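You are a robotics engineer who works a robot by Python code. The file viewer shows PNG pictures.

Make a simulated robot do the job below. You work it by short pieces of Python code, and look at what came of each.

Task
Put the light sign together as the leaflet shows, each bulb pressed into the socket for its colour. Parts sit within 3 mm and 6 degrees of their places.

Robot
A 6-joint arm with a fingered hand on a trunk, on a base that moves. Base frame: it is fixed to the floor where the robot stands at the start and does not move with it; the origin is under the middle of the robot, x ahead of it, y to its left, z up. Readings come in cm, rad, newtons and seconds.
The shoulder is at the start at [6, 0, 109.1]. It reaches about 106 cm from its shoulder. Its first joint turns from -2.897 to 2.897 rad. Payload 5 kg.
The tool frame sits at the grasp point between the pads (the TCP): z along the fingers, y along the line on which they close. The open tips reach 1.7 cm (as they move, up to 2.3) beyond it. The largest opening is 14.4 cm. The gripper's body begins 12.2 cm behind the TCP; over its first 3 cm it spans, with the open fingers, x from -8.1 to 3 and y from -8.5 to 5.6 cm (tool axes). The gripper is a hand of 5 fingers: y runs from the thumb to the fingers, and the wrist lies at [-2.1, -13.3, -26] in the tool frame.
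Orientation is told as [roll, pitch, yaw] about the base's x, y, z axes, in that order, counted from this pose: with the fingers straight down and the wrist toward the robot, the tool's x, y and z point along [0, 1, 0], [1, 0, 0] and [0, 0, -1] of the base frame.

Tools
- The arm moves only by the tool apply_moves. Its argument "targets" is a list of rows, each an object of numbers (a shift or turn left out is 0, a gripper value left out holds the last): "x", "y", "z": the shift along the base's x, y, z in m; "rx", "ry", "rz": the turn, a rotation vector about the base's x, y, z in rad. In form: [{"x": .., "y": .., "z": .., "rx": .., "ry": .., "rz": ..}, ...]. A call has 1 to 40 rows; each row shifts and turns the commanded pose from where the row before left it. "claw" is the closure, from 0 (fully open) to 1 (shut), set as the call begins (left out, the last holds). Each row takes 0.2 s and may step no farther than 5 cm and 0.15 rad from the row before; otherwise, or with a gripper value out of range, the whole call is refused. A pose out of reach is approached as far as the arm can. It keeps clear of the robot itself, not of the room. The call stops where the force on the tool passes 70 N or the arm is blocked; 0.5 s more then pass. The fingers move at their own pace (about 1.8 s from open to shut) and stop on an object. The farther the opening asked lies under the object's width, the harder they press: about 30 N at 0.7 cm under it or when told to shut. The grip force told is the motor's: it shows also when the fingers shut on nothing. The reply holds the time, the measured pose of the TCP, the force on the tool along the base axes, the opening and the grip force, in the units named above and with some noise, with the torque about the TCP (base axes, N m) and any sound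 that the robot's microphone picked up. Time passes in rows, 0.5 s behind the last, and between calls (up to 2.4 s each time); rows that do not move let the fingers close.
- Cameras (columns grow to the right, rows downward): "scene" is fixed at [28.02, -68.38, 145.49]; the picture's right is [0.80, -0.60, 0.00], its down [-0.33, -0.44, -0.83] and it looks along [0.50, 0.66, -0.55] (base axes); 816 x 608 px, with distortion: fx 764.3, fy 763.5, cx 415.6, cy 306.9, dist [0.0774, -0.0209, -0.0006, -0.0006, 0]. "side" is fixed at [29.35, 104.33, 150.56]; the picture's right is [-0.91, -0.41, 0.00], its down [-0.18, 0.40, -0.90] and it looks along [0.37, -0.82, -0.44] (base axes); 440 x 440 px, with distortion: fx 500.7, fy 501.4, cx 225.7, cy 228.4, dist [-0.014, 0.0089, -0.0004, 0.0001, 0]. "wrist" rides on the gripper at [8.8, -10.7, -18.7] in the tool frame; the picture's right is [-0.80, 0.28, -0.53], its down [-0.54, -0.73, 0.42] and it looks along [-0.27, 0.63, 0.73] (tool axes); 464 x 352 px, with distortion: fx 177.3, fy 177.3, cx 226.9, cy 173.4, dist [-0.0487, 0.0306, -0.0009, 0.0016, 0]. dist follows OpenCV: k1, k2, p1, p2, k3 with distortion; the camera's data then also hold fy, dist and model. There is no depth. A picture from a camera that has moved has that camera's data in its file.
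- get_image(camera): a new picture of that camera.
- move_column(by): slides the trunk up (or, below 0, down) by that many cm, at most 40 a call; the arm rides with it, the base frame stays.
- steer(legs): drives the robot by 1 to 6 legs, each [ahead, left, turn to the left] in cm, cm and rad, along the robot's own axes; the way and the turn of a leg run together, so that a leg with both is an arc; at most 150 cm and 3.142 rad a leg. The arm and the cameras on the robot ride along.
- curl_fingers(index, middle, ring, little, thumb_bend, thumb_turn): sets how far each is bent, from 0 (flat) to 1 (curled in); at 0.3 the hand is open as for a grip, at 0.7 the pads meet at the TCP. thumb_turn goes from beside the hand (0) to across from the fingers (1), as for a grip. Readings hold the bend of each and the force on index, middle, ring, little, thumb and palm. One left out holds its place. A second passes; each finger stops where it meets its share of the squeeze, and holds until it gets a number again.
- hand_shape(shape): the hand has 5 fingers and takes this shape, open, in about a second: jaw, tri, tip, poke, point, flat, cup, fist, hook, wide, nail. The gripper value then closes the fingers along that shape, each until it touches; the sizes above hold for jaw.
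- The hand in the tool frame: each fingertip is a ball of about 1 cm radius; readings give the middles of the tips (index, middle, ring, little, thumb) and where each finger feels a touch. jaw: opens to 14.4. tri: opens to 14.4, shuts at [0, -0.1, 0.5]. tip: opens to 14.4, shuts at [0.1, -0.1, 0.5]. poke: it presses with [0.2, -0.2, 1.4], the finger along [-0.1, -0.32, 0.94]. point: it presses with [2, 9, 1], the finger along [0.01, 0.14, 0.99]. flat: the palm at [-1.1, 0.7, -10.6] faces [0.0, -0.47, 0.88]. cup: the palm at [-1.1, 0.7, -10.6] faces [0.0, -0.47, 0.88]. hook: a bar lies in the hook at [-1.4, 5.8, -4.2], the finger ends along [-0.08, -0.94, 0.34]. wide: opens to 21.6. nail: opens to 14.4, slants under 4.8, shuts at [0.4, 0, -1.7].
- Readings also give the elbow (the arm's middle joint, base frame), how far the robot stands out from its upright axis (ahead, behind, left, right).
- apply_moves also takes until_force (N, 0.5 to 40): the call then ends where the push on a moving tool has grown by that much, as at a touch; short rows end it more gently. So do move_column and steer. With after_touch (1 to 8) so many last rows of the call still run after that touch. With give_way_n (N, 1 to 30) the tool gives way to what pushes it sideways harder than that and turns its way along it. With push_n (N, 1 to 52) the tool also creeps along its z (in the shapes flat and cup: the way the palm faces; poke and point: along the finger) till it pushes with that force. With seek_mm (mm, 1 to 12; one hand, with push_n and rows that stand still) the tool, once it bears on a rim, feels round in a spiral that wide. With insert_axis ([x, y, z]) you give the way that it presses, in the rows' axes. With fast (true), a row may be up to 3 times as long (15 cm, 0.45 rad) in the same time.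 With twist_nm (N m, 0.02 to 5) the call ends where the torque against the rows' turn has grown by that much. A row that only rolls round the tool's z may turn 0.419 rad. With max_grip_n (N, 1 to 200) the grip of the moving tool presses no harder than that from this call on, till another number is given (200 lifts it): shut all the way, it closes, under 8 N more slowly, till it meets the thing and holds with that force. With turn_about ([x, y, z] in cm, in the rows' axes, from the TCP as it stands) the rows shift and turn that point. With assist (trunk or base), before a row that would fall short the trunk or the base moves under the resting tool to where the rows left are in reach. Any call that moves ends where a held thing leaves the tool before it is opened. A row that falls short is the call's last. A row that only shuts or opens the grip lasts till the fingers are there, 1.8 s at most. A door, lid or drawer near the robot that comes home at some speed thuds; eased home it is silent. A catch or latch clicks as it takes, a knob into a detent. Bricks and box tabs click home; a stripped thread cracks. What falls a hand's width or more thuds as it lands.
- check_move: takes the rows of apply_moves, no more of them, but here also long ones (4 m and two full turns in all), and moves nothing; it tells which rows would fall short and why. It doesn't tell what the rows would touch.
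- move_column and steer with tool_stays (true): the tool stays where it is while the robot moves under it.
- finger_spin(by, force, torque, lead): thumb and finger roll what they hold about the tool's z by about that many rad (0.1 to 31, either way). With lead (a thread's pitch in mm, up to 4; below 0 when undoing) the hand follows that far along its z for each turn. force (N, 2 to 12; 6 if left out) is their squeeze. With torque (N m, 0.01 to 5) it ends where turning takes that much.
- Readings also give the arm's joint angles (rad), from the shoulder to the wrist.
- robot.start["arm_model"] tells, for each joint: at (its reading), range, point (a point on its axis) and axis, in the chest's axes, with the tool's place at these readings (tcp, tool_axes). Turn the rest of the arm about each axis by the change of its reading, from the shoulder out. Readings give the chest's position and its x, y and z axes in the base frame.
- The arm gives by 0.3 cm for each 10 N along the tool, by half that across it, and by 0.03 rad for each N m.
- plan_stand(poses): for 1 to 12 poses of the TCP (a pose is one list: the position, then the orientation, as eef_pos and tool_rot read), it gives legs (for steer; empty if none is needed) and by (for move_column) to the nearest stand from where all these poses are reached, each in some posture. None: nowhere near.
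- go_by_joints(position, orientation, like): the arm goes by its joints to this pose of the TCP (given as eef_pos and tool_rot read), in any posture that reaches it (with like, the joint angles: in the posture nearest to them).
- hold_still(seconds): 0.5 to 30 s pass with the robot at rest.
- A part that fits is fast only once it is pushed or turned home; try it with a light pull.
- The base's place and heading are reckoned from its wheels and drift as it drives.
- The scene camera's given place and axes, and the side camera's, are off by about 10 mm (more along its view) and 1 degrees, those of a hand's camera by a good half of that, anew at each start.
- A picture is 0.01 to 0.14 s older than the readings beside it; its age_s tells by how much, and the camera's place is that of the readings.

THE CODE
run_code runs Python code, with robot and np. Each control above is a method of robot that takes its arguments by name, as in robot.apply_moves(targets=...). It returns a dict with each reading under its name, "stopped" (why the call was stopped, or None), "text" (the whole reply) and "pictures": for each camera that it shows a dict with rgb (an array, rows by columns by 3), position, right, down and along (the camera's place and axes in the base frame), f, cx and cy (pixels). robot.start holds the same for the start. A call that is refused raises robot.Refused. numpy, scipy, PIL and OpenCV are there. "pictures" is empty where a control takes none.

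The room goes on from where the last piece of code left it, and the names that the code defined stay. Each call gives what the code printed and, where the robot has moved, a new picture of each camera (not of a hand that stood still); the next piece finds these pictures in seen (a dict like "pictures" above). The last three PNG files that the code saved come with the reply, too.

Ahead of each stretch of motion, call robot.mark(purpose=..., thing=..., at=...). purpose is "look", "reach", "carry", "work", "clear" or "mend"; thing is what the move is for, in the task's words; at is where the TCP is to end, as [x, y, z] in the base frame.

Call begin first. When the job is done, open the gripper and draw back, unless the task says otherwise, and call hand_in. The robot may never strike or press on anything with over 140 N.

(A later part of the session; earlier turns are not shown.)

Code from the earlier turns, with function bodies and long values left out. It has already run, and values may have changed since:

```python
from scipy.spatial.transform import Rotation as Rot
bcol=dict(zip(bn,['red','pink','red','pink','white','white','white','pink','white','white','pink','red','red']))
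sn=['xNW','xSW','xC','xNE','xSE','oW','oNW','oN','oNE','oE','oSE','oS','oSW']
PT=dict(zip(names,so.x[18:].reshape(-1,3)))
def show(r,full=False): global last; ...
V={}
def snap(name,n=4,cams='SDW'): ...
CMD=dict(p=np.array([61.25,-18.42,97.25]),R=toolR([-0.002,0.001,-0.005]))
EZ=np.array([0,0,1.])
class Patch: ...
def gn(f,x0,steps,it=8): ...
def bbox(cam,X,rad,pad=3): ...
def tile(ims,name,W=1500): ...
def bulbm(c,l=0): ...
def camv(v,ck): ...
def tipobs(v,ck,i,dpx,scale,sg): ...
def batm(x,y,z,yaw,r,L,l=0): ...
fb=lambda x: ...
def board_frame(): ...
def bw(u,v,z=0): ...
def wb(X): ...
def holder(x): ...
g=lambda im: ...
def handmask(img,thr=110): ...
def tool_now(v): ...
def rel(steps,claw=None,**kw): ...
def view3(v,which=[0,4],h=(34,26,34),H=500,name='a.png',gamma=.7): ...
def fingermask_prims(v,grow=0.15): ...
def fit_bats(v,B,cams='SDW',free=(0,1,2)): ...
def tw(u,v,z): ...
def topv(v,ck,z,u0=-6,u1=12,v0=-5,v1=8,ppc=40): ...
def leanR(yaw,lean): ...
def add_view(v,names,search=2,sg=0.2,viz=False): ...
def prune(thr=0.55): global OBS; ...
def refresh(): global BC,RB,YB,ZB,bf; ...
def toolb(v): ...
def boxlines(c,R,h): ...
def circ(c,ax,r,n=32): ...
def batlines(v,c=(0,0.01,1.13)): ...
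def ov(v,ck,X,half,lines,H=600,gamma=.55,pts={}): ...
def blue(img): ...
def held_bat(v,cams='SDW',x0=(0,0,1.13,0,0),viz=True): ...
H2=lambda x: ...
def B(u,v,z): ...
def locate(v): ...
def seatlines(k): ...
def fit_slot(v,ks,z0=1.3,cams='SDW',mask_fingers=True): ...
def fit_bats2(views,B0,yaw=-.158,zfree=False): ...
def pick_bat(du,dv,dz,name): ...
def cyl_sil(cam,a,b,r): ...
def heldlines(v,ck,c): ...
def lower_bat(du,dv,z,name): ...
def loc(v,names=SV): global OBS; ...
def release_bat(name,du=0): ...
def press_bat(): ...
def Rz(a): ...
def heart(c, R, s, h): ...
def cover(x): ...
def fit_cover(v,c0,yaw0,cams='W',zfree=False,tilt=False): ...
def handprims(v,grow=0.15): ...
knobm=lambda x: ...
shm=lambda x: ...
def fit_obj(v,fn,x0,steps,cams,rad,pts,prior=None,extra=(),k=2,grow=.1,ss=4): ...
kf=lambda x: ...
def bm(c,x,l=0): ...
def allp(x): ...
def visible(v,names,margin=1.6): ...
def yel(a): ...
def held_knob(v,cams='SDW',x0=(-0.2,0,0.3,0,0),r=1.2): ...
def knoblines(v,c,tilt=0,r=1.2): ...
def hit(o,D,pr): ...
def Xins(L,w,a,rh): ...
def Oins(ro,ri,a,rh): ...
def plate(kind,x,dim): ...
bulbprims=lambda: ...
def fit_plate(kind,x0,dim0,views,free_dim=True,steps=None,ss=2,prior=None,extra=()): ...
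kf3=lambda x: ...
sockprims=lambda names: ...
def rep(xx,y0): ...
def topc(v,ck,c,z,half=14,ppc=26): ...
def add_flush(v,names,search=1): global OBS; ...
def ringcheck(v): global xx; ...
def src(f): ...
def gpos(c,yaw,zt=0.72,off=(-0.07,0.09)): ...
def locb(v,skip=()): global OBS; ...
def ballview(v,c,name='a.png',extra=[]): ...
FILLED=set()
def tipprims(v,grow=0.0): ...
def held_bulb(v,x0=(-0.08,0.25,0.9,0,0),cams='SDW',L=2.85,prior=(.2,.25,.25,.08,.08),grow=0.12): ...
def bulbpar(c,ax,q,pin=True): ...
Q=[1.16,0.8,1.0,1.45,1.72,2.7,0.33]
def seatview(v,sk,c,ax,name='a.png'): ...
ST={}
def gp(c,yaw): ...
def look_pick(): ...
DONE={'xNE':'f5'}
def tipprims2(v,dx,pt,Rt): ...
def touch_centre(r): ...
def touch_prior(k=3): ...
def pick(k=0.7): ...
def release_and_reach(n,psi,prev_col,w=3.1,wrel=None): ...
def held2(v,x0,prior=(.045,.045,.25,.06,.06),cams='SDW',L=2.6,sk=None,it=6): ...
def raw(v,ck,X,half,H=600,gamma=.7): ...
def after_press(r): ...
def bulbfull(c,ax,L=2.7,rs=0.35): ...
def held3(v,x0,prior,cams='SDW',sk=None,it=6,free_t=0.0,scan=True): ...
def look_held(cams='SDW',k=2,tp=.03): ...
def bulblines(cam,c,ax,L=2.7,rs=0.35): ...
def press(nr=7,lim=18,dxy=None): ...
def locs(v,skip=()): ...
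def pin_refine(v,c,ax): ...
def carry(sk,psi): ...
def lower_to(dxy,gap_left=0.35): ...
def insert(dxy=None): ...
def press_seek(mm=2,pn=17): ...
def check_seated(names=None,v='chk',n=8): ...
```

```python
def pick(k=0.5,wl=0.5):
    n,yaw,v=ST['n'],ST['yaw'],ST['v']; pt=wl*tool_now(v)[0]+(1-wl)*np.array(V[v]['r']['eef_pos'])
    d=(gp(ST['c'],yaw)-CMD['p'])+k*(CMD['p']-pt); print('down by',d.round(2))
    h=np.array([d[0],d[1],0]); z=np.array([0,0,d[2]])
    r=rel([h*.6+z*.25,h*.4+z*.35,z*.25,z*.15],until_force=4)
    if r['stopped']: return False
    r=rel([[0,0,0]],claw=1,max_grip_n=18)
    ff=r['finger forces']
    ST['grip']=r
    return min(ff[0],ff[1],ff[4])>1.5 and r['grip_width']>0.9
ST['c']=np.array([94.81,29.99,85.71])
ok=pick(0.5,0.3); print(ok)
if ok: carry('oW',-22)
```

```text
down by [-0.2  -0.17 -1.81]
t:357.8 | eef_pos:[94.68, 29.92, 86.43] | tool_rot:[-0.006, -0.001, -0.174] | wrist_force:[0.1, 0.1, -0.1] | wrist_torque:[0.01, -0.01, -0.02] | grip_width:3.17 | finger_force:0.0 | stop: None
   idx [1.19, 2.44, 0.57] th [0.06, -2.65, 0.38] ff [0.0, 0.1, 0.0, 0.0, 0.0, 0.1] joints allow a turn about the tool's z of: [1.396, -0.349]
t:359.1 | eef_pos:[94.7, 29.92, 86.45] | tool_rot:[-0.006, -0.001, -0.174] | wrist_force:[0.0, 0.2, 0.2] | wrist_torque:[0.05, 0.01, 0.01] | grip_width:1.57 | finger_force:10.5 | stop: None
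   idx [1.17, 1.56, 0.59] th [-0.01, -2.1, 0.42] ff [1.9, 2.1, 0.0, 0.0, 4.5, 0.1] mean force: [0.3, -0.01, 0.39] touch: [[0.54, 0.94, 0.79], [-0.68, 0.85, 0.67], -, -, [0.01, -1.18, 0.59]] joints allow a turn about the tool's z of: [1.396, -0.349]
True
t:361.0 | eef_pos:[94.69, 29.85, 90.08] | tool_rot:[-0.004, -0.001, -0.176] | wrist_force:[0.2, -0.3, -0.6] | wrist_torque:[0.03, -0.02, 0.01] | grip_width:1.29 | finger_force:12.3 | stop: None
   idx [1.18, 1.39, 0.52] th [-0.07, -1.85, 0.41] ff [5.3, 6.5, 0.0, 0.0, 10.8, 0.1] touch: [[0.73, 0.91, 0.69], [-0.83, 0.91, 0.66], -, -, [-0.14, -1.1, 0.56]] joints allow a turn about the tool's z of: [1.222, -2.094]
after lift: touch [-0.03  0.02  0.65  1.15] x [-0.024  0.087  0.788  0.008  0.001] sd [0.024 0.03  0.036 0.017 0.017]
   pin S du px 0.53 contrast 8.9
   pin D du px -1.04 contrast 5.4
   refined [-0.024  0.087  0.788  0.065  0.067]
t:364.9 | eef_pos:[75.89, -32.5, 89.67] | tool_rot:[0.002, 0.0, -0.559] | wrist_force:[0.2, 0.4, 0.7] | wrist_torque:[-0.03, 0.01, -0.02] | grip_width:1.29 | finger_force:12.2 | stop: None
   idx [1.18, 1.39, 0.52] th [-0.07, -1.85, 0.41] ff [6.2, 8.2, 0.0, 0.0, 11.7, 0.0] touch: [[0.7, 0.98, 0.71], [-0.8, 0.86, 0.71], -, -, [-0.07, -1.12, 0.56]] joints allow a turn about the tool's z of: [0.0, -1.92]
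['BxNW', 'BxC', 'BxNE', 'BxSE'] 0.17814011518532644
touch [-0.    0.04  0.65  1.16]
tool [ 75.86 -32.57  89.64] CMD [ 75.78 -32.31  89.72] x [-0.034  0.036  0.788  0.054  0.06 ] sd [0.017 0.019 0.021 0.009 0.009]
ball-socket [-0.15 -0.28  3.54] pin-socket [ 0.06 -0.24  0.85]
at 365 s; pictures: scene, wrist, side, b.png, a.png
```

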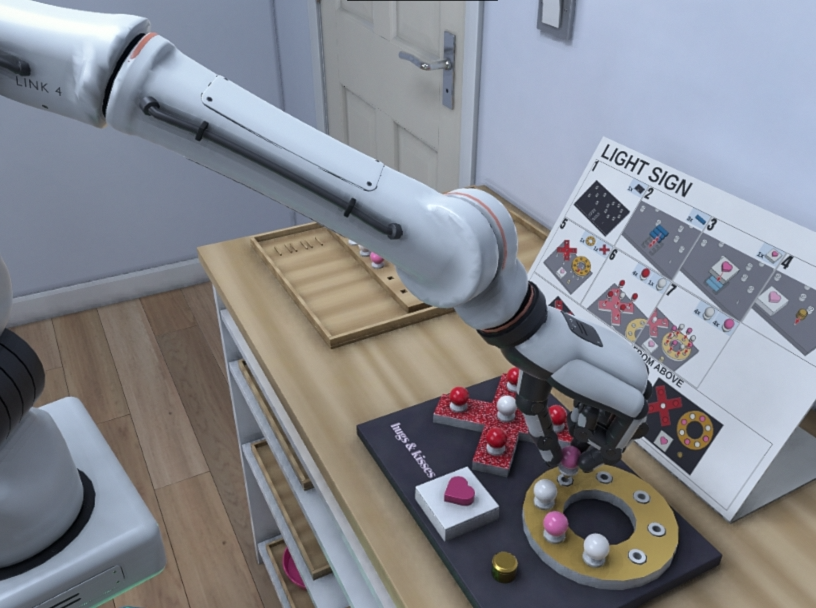

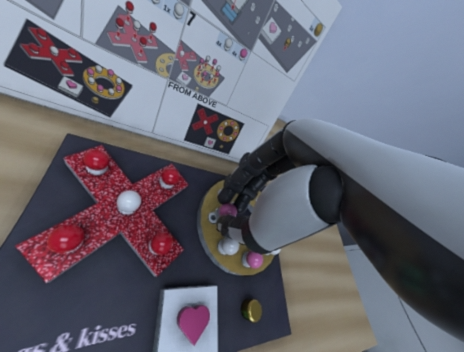

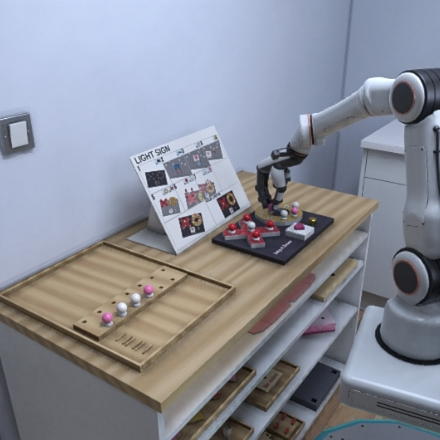

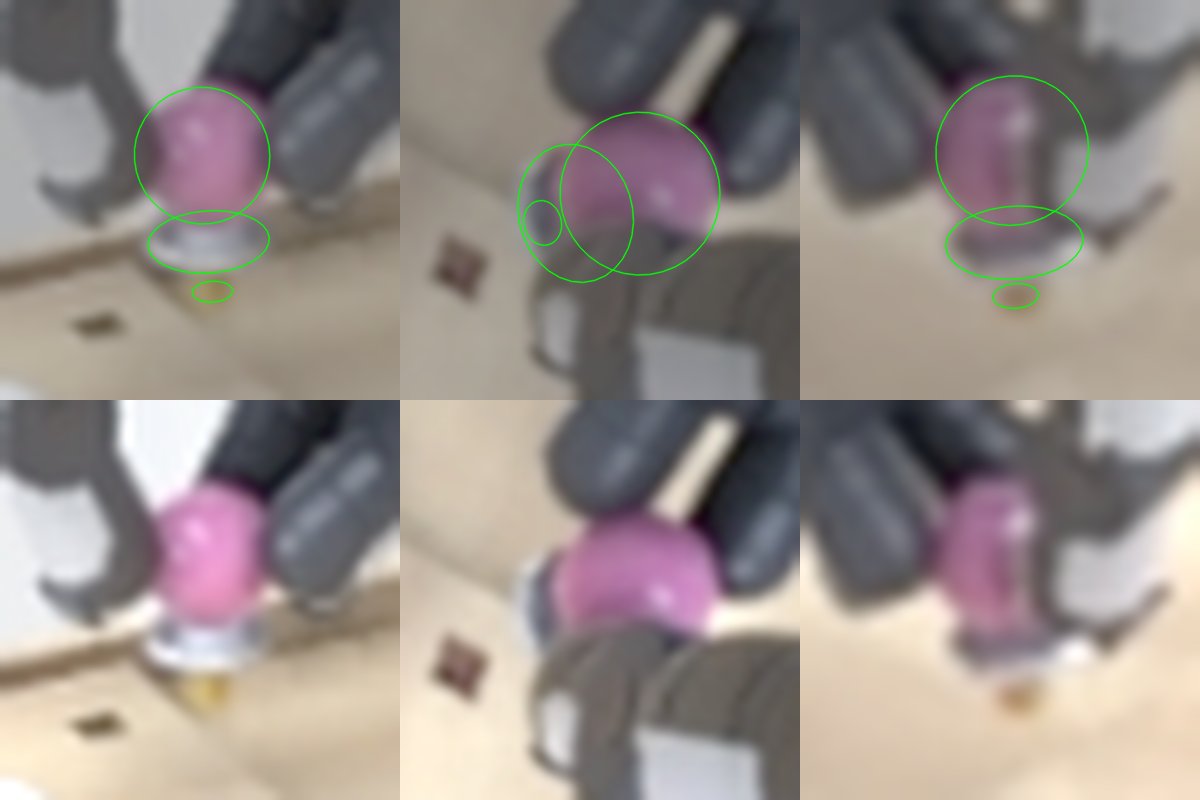

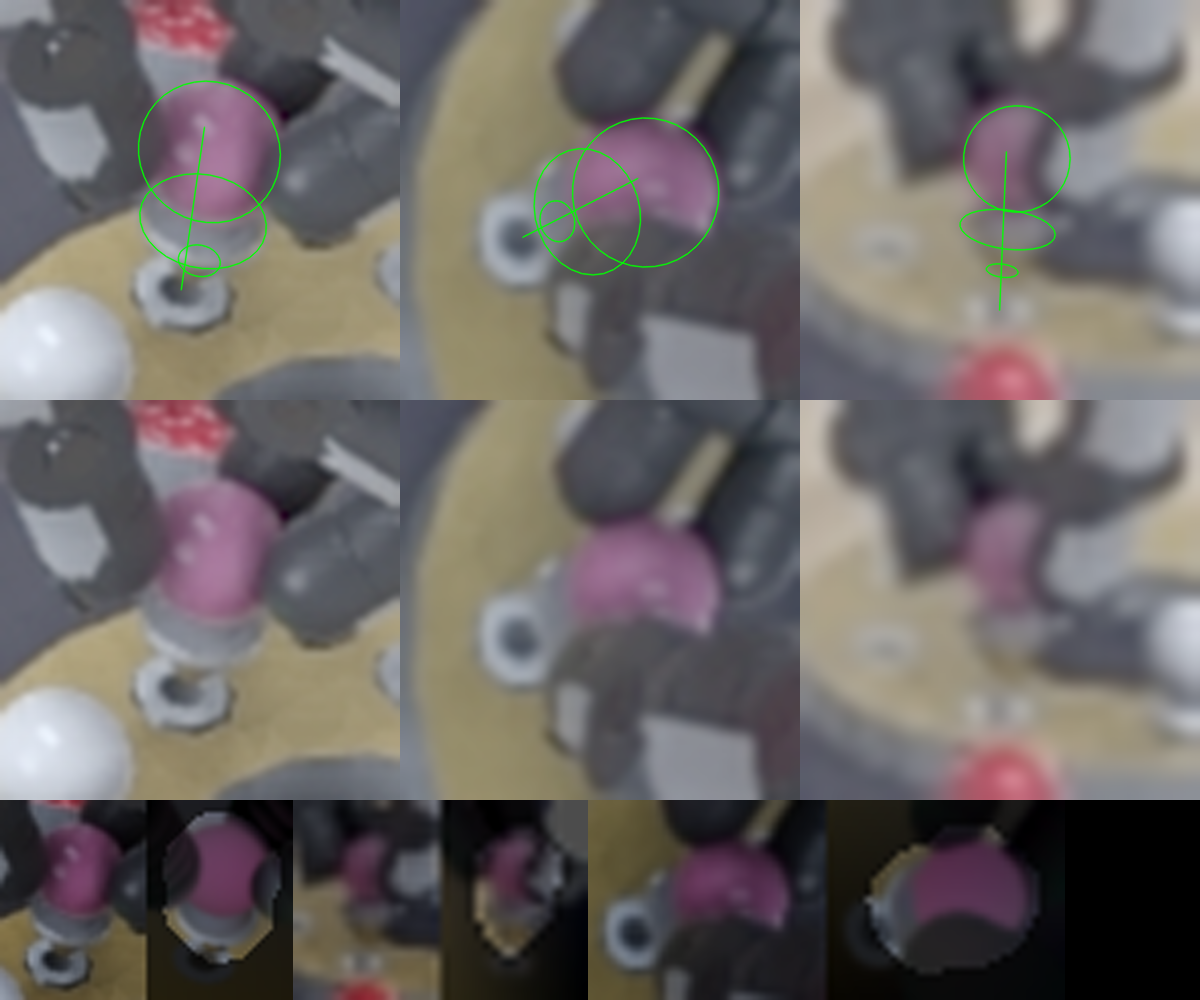

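```python
def lower_level(gap_left=0.4,frac=0.75,k=0.5):
    sk=ST['sk']; ax=ST['ax']; rv=np.cross(ax,EZ)*frac
    if np.linalg.norm(rv)<0.02: rv=np.zeros(3)
    Rr=Rot.from_rotvec(rv).as_matrix(); p=ST['pt']
    c2=p+Rr@(ST['c']-p); pin2=p+Rr@(ST['pin']-p)
    e=0.7*(pin2-PT[sk])+0.3*(c2-PT[sk]); h=np.r_[-e[:2]-k*(CMD['p']-p)[:2],0]; z=np.array([0,0,-(pin2[2]-PT[sk][2]-gap_left)])
    print('shift',h.round(2),'turn',rv.round(3))
    rel([np.r_[h*.6+z*.35,rv*.6],np.r_[h*.4+z*.4,rv*.4],np.r_[z*.25,0,0,0]],until_force=4.5)
    ST['xl']=0.5*(ST['xl']+ST['x'])
    v='m_'+sk; snap(v,8); ST['v']=v; look_held(tp=.02)
lower_level()
```

```text
shift [0.2  0.15 0.  ] turn [-0.012  0.06   0.   ]
t:366.6 | eef_pos:[76.07, -32.25, 89.11] | tool_rot:[-0.044, 0.044, -0.559] | wrist_force:[-0.5, 0.5, -0.9] | wrist_torque:[-0.03, -0.01, -0.01] | grip_width:1.3 | finger_force:12.6 | stop: None
   idx [1.18, 1.39, 0.52] th [-0.07, -1.85, 0.41] ff [5.9, 7.4, 0.0, 0.1, 10.5, 0.1] touch: [[0.63, 0.94, 0.62], [-0.79, 0.86, 0.69], -, -, [-0.15, -1.1, 0.61]] joints allow a turn about the tool's z of: [0.0, -1.92]
['BxNW', 'BxC', 'BxNE', 'BxSE'] 0.12060344733112766
touch [-0.01  0.03  0.65  1.14]
tool [ 76.06 -32.19  89.1 ] CMD [ 75.98 -32.16  89.27] x [-0.042  0.014  0.776  0.07   0.063] sd [0.016 0.018 0.021 0.011 0.012]
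ball-socket [-0.03  0.08  3.  ] pin-socket [0.05 0.11 0.3 ]
at 367 s; pictures: scene, wrist, side, a.png
```

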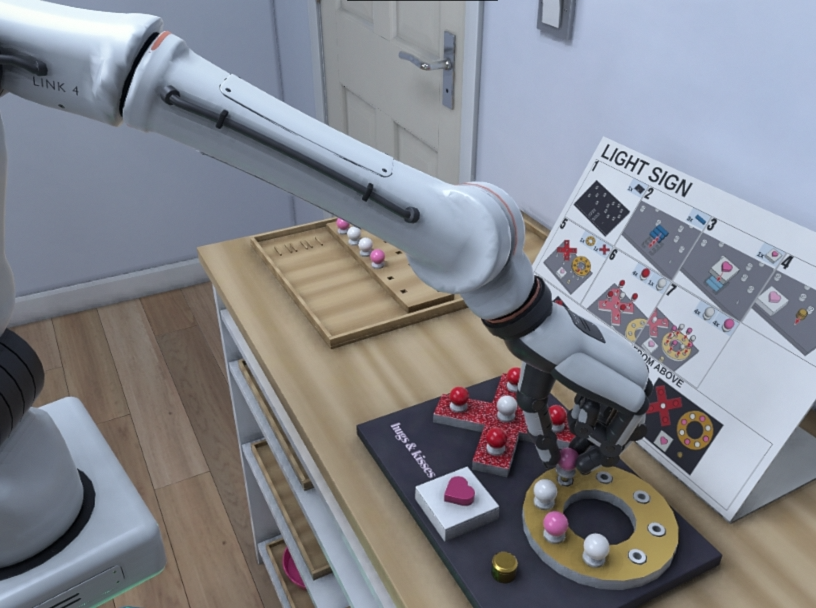

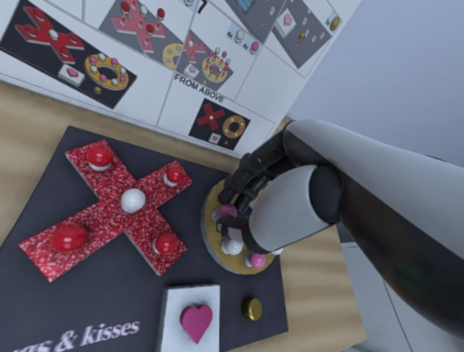

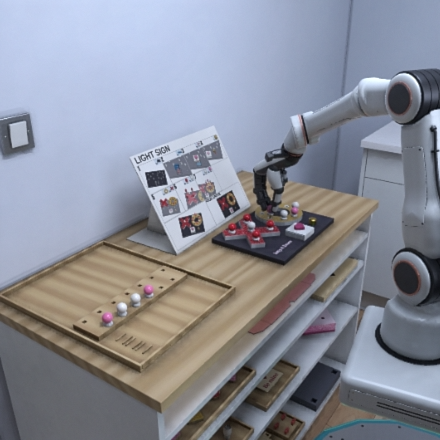

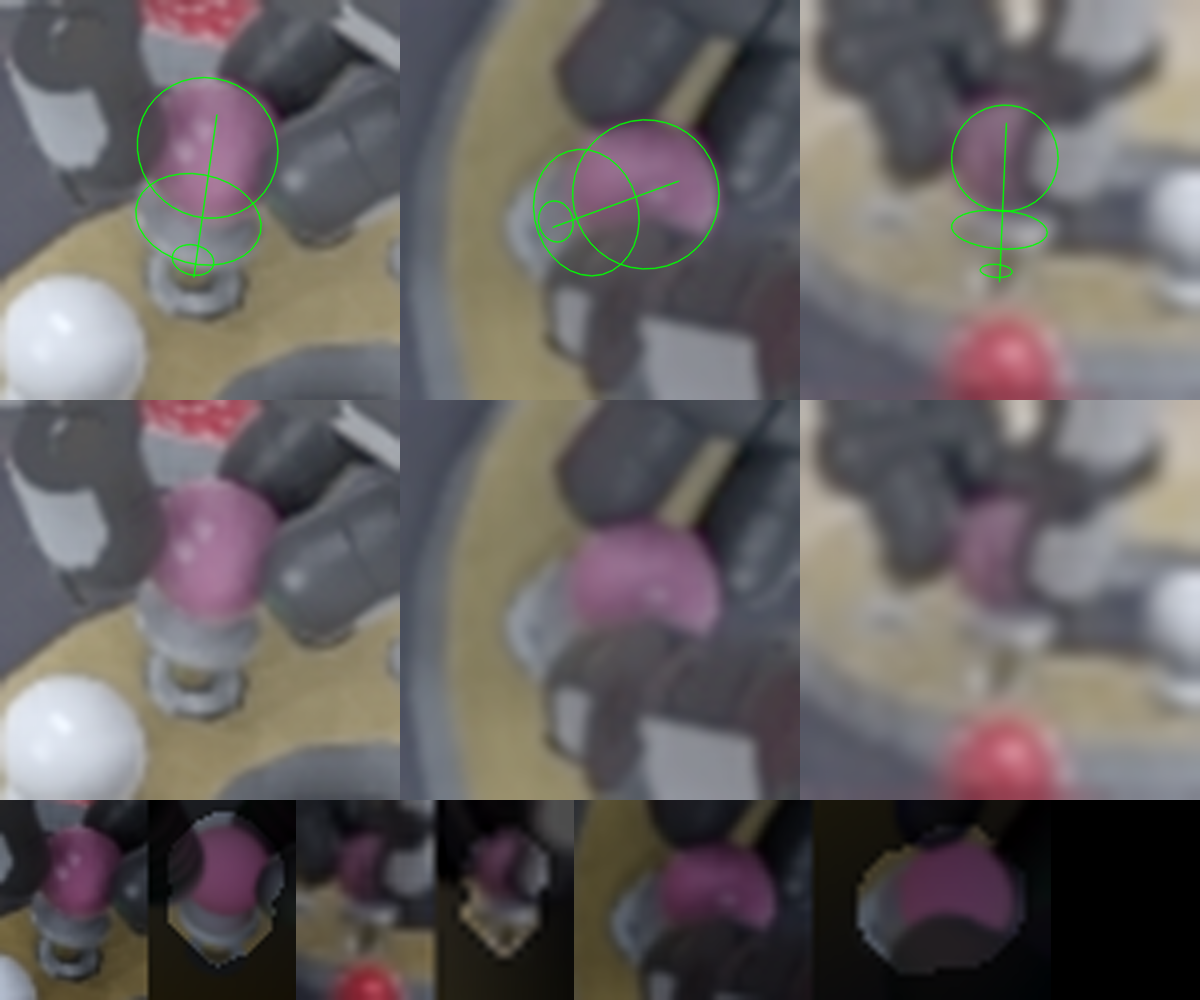

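```python
def insert(dxy=None):
    sk,n=ST['sk'],ST['n']
    if dxy is None:
        e=0.65*(ST['pin']-PT[sk])+0.35*(ST['c']-PT[sk]); dxy=-e[:2]-0.45*(CMD['p']-ST['pt'])[:2]
    h=np.r_[dxy,0]; gap=ST['pin'][2]-PT[sk][2]; z=np.array([0,0,-1.]); z0=0.5*(last['eef_pos'][2]+ST['pt'][2])
    print('shift',h.round(2))
    rows=[h*.7+z*gap*.3,h*.3+z*gap*.3,z*gap*.25,z*(gap*.15+.08),z*.17,z*.17] if gap>0.6 else [h+z*gap*.35,z*(gap*.65-.02),z*.15,z*.15,z*.15]
    r=rel(rows,until_force=8)
    depth=z0-r['eef_pos'][2]-gap; F=np.array(r['wrist_force'])
    print('pin depth',round(depth,2),'force',F)
    if r['stopped'] is None and depth>0.05 and F[2]<4.8: return press()
    snap('i_'+sk,8); ST['v']='i_'+sk; look_held(); return False
insert(np.array([0.03,-0.09]))
```

```text
shift [ 0.03 -0.09  0.  ]
t:368.3 | eef_pos:[76.1, -32.39, 89.03] | tool_rot:[-0.046, 0.042, -0.559] | wrist_force:[0.4, -0.9, 1.7] | wrist_torque:[-0.03, 0.01, -0.01] | grip_width:1.32 | finger_force:18.8 | stop: stopped in row 5: the force on the tool changed by as much as was asked; the commanded pose now lies on the row's line, as far along as the tool got
   idx [1.13, 1.32, 0.52] th [-0.11, -1.85, 0.42] ff [9.0, 12.6, 0.0, 0.0, 15.3, 0.0] touch: [[0.68, 0.97, 0.73], [-0.83, 0.87, 0.56], -, -, [-0.22, -1.13, 0.56]] joints allow a turn about the tool's z of: [0.0, -1.92] stopped in row 5: the force on the tool changed by as much as was asked; the commanded pose now lies on the row's line, as far along as the tool got
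pin depth -0.22 force [ 0.4 -0.9  1.7]
['BxNW', 'BxC', 'BxNE', 'BxSE'] 0.1224071294076933
touch [-0.02  0.02  0.62  1.16]
tool [ 76.14 -32.36  88.8 ] CMD [ 76.1  -32.39  89.03] x [-0.081 -0.001  0.755  0.049  0.061] sd [0.017 0.019 0.02  0.014 0.012]
ball-socket [ 0.02 -0.1   2.72] pin-socket [ 0.07 -0.12  0.02]
at 368 s; pictures: scene, wrist, side, a.png
```

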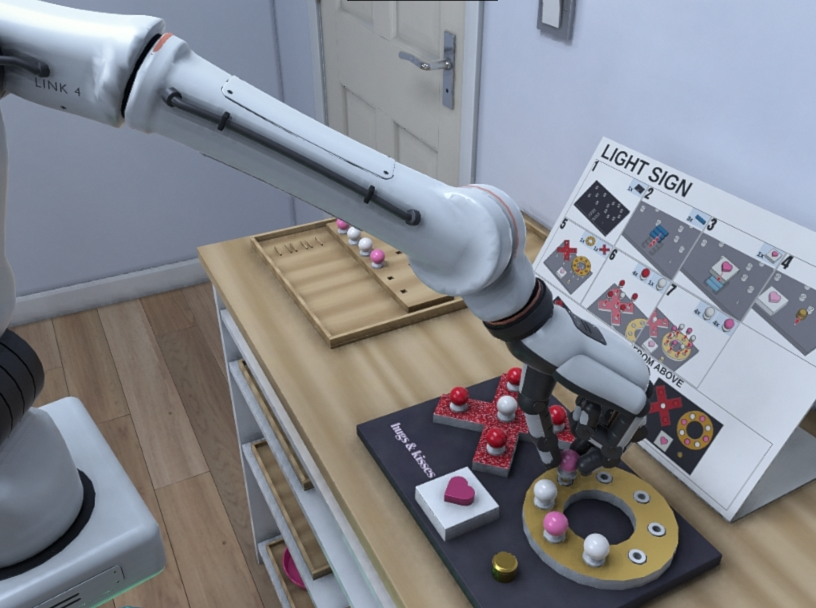

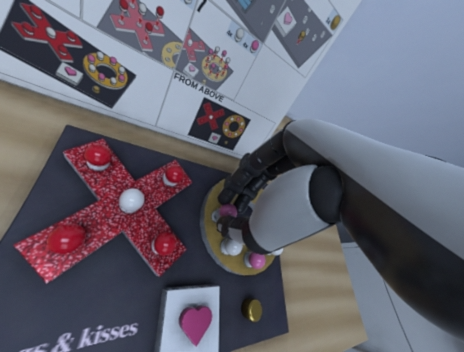

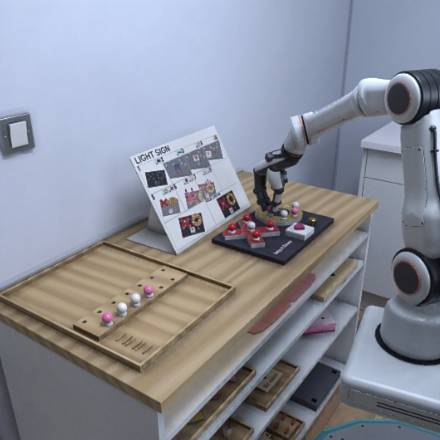

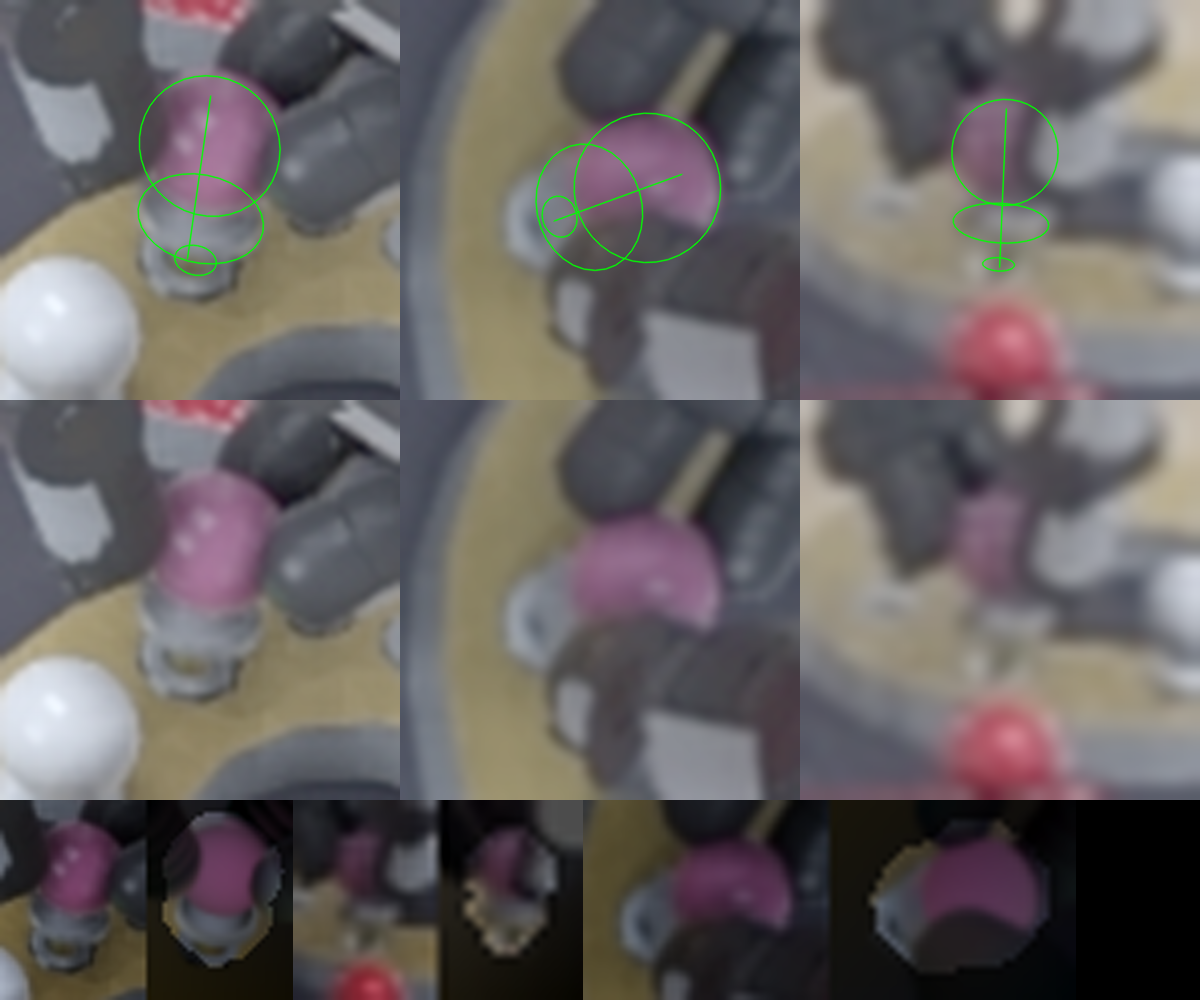

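```python
press_seek(2,17)
```

```text
t:372.0 | eef_pos:[76.27, -32.36, 87.8] | tool_rot:[-0.024, 0.051, -0.555] | wrist_force:[-2.1, 1.8, 3.7] | wrist_torque:[0.05, 0.02, -0.01] | grip_width:1.26 | finger_force:24.3 | stop: stopped in row 2: it sank and bears again, or is held from two sides; the commanded pose is now the measured one
   idx [1.21, 1.2, 0.44] th [-0.03, -1.87, 0.39] ff [12.9, 14.1, 0.1, 0.0, 22.4, 0.0] mean force: [0.31, 0.61, 6.24] touch: [[0.72, 0.78, 0.64], [-0.87, 0.82, 0.57], -, -, [-0.17, -1.22, 0.62]] joints allow a turn about the tool's z of: [0.0, -1.92] the tool went since the first touch: [0.07, 0.06, -1.06] heard: snap stopped in row 2: it sank and bears again, or is held from two sides; the commanded pose is now the measured one
TCP over socket 2.47 ball (touch) [ 0.02 -0.01  1.81]
SNAP
at 372 s; pictures: scene, wrist, side, a.png
```

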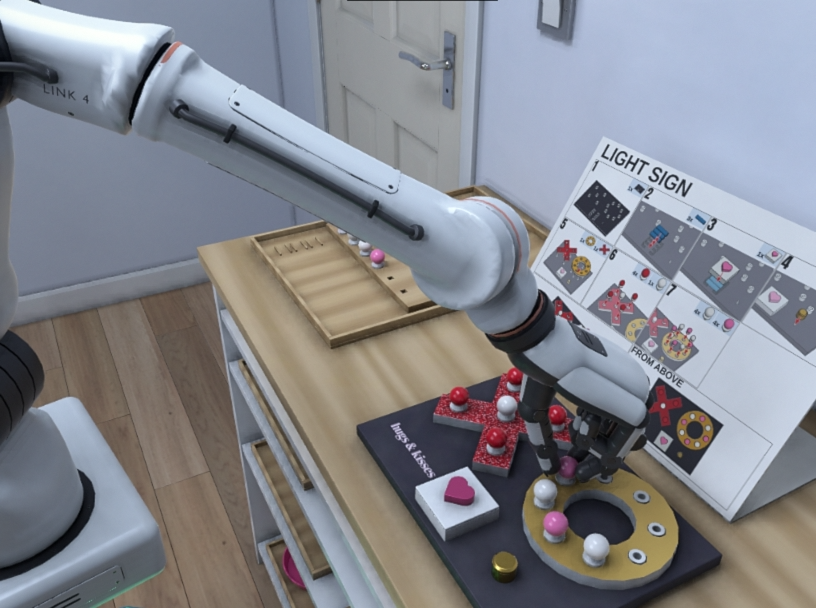

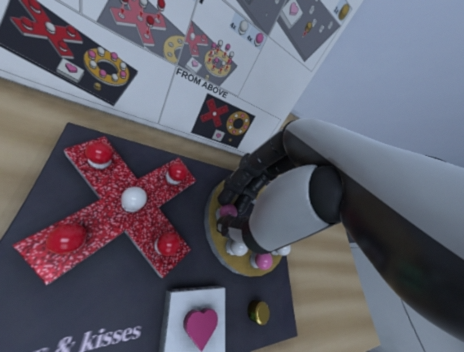

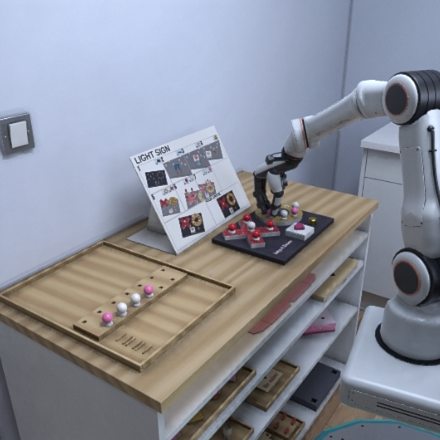

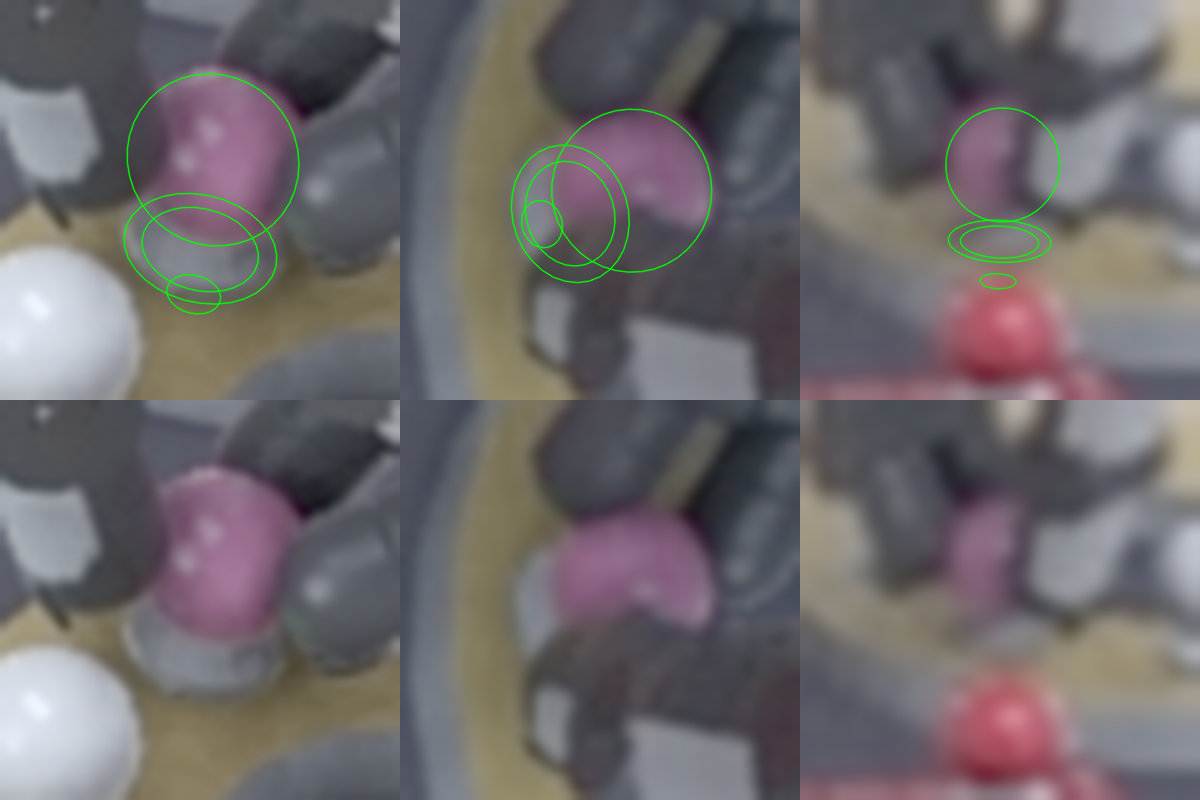

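```python
LB=2.76
release_and_reach('f3',0,'pink')
check_seated(['oW'])
```

```text
t:373.3 | eef_pos:[76.19, -32.47, 90.84] | tool_rot:[-0.024, 0.051, -0.557] | wrist_force:[0.9, -0.9, -0.1] | wrist_torque:[0.01, 0.01, 0.02] | grip_width:3.07 | finger_force:0.0 | stop: None
   idx [1.09, 2.49, 0.58] th [0.0, -2.71, 0.36] ff [0.1, 0.0, 0.1, 0.0, 0.1, 0.0] joints allow a turn about the tool's z of: [0.0, -1.92]
t:377.3 | eef_pos:[87.8, 19.51, 88.24] | tool_rot:[-0.005, -0.002, -0.173] | wrist_force:[0.5, 0.5, 0.2] | wrist_torque:[0.01, 0.01, -0.02] | grip_width:3.18 | finger_force:0.0 | stop: None
   idx [1.09, 2.49, 0.58] th [0.0, -2.71, 0.36] ff [0.1, 0.0, 0.1, 0.0, 0.0, 0.0] joints allow a turn about the tool's z of: [2.094, -0.175]
(['f0', 'f1', 'f2'], np.float64(0.45157921139521895))
bulb [88.05 19.61 85.71] vs map [-0.03 -0.03 -0.  ] sd [0.014 0.016] tool [87.77 19.6  88.28] [-0.003 -0.001 -0.179] move [ 0.1   0.12 -1.73]
oW pink off seat [ 0.01 -0.04  0.08] sd [0.02 0.02 0.02] height only [0.05]
at 377 s; pictures: scene, wrist, side, a.png, b.png
```

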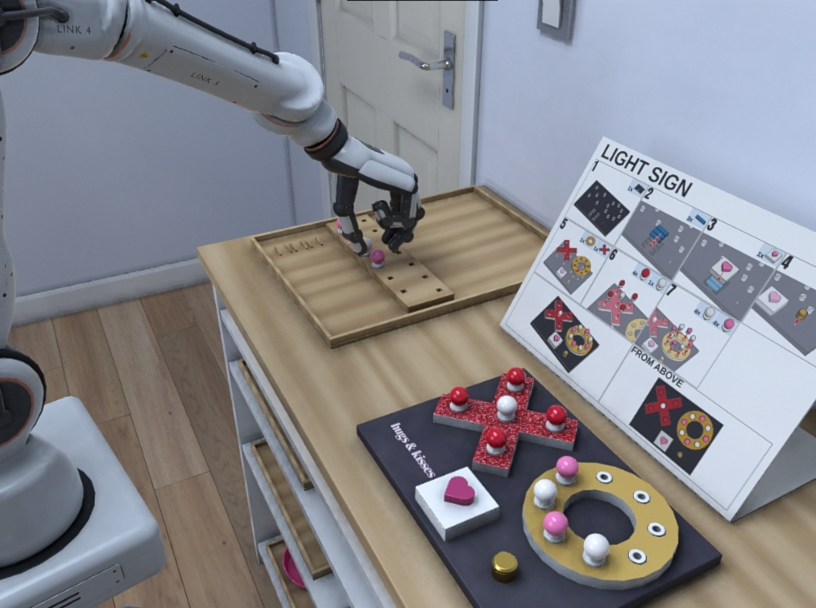

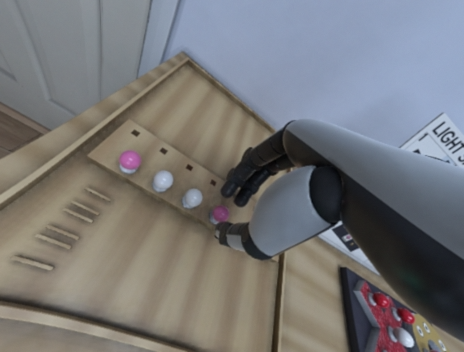

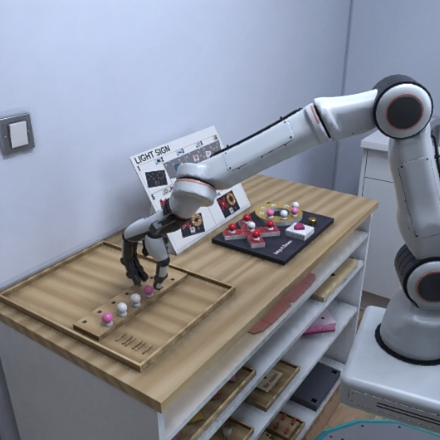

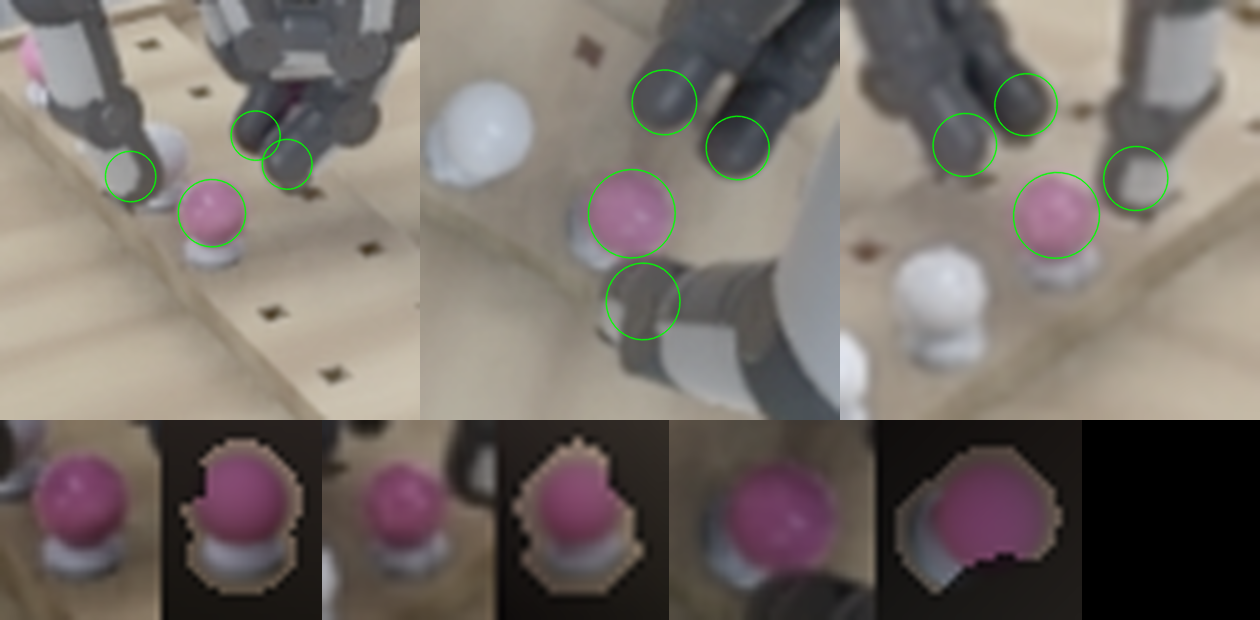

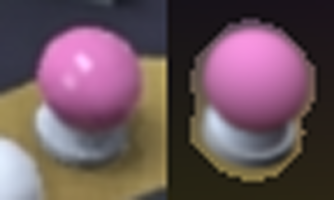

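```python
OFFT=(-0.05,0.25)
ok=pick(0.45,0.5); print(ok)
if ok: carry('oE',18)
```

```text
down by [-0.03  0.03 -1.82]
t:378.5 | eef_pos:[87.75, 19.63, 86.51] | tool_rot:[-0.005, 0.0, -0.172] | wrist_force:[0.0, 0.0, 0.1] | wrist_torque:[0.04, 0.04, 0.02] | grip_width:3.18 | finger_force:0.0 | stop: None
   idx [1.09, 2.49, 0.58] th [0.0, -2.71, 0.36] ff [0.0, 0.1, 0.0, 0.0, 0.0, 0.1] joints allow a turn about the tool's z of: [2.269, -0.175]
t:379.8 | eef_pos:[87.73, 19.64, 86.48] | tool_rot:[-0.005, -0.002, -0.173] | wrist_force:[-1.3, -1.0, 0.5] | wrist_torque:[-0.02, 0.04, -0.01] | grip_width:1.49 | finger_force:12.9 | stop: None
   idx [1.2, 1.87, 0.45] th [0.09, -1.87, 0.43] ff [3.7, 5.7, 0.0, 0.0, 9.8, 0.0] mean force: [0.31, -0.36, 0.4] touch: [[0.74, 1.21, 0.77], [-0.7, 1.05, 0.8], -, -, [0.21, -0.96, 0.61]] joints allow a turn about the tool's z of: [2.269, -0.175]
True
t:381.7 | eef_pos:[88.04, 19.76, 90.19] | tool_rot:[-0.005, -0.002, -0.173] | wrist_force:[-0.5, -1.8, 0.1] | wrist_torque:[0.04, 0.0, -0.02] | grip_width:1.3 | finger_force:13.0 | stop: None
   idx [1.28, 1.67, 0.54] th [0.12, -1.75, 0.4] ff [4.5, 6.1, 0.0, 0.1, 9.7, 0.0] touch: [[0.81, 1.18, 0.64], [-0.63, 1.04, 0.67], -, -, [0.18, -0.92, 0.53]] joints allow a turn about the tool's z of: [2.094, -0.175]
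after lift: touch [0.16 0.22 0.65 1.16] x [ 0.141  0.267  0.939  0.04  -0.028] sd [0.02  0.022 0.026 0.016 0.014]
   pin S du px 0.71 contrast 17.8
   pin D du px 0.02 contrast 11.3
   refined [0.141 0.267 0.939 0.007 0.003]
t:385.6 | eef_pos:[73.75, -43.86, 89.82] | tool_rot:[-0.001, 0.001, 0.139] | wrist_force:[0.5, -0.7, 0.5] | wrist_torque:[-0.01, -0.01, -0.04] | grip_width:1.26 | finger_force:17.5 | stop: None
   idx [1.19, 1.61, 0.53] th [-0.07, -1.72, 0.41] ff [6.9, 10.0, 0.0, 0.0, 13.6, 0.0] touch: [[0.67, 1.08, 0.7], [-0.81, 0.93, 0.72], -, -, [0.1, -0.93, 0.58]] joints allow a turn about the tool's z of: [0.873, -0.873]
['oNW', 'oN', 'BxC', 'BxNE', 'BxSE', 'BoW', 'BoSE', 'BoS', 'BoSW'] 0.152848618195915
touch [0.07 0.2  0.65 1.12]
tool [ 73.65 -43.98  89.87] CMD [ 73.86 -43.57  89.86] x [0.125 0.238 0.957 0.013 0.008] sd [0.02  0.025 0.029 0.012 0.011]
ball-socket [-0.22 -0.46  3.58] pin-socket [-0.21 -0.42  0.82]
at 386 s; pictures: scene, wrist, side, b.png, a.png
```

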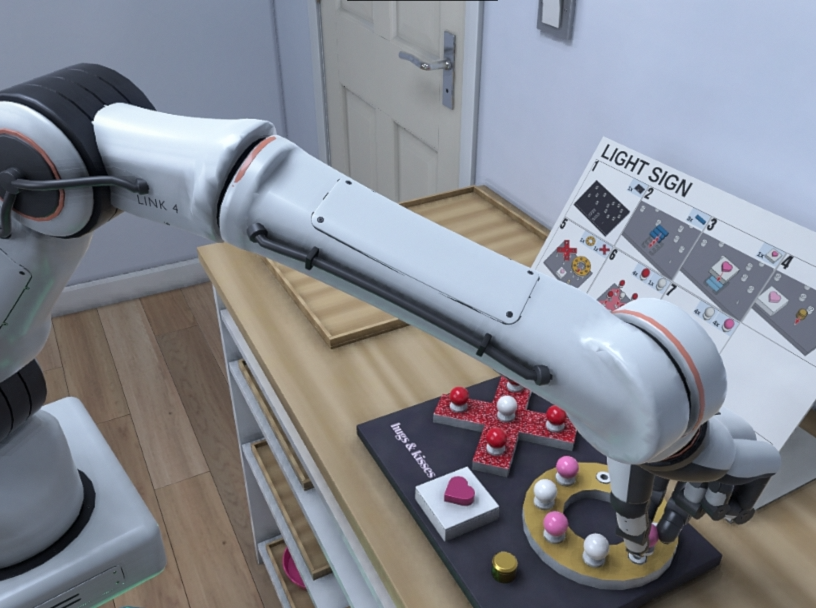

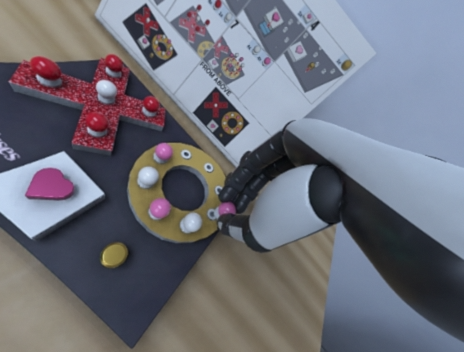

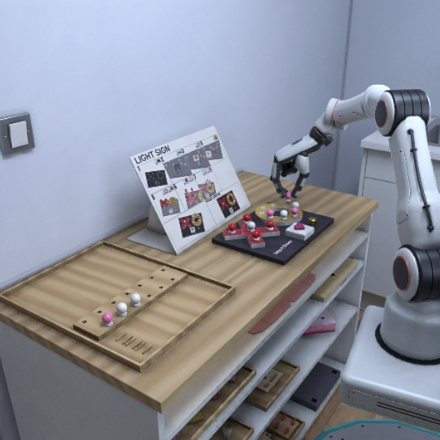

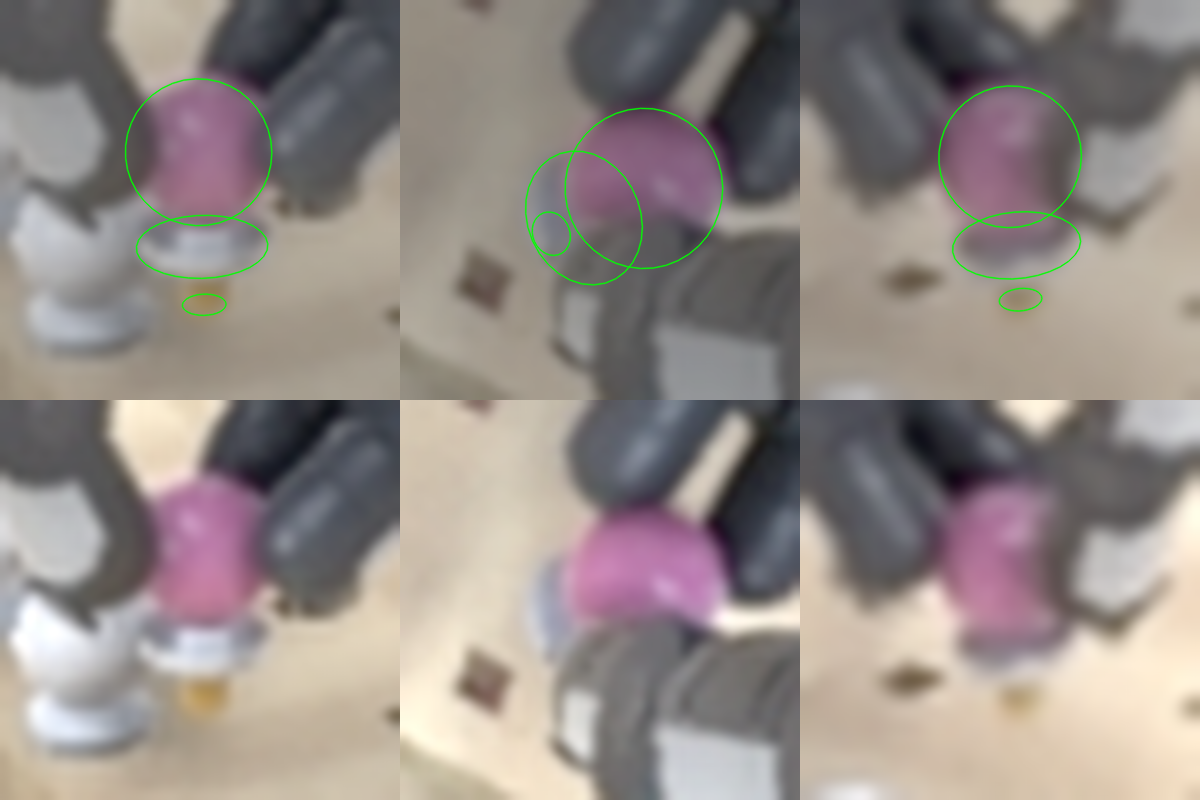

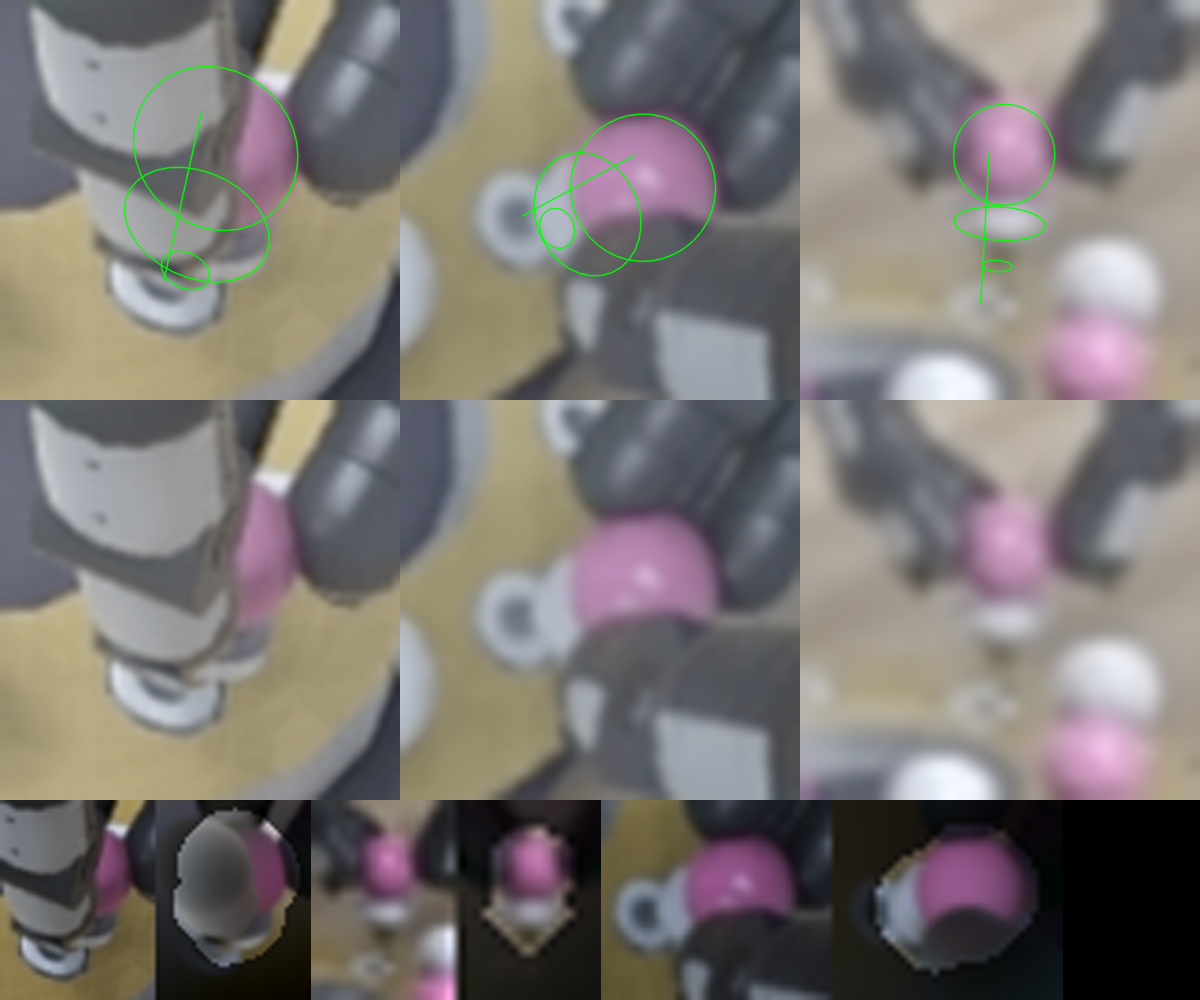

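```python
lower_level(gap_left=0.25,k=0.65)
```

```text
shift [0.08 0.17 0.  ] turn [0. 0. 0.]
t:387.3 | eef_pos:[73.86, -43.45, 89.27] | tool_rot:[-0.003, 0.003, 0.139] | wrist_force:[0.5, 0.1, 0.0] | wrist_torque:[0.02, 0.0, 0.02] | grip_width:1.26 | finger_force:18.5 | stop: None
   idx [1.19, 1.61, 0.53] th [-0.07, -1.72, 0.41] ff [6.8, 9.8, 0.1, 0.0, 13.6, 0.0] touch: [[0.64, 1.08, 0.71], [-0.88, 0.92, 0.67], -, -, [0.11, -0.95, 0.58]] joints allow a turn about the tool's z of: [0.873, -0.873]
['oNW', 'oN', 'BxC', 'BxNE', 'BxSE', 'BoW', 'BoSE', 'BoS', 'BoSW'] 0.1835906904189399
touch [-0.02  0.17  0.66  1.12]
tool [ 73.75 -43.49  89.25] CMD [ 73.94 -43.4   89.29] x [0.082 0.227 0.991 0.016 0.011] sd [0.022 0.029 0.031 0.013 0.013]
ball-socket [-0.15 -0.01  2.93] pin-socket [-0.12  0.03  0.17]
at 387 s; pictures: scene, wrist, side, a.png
```

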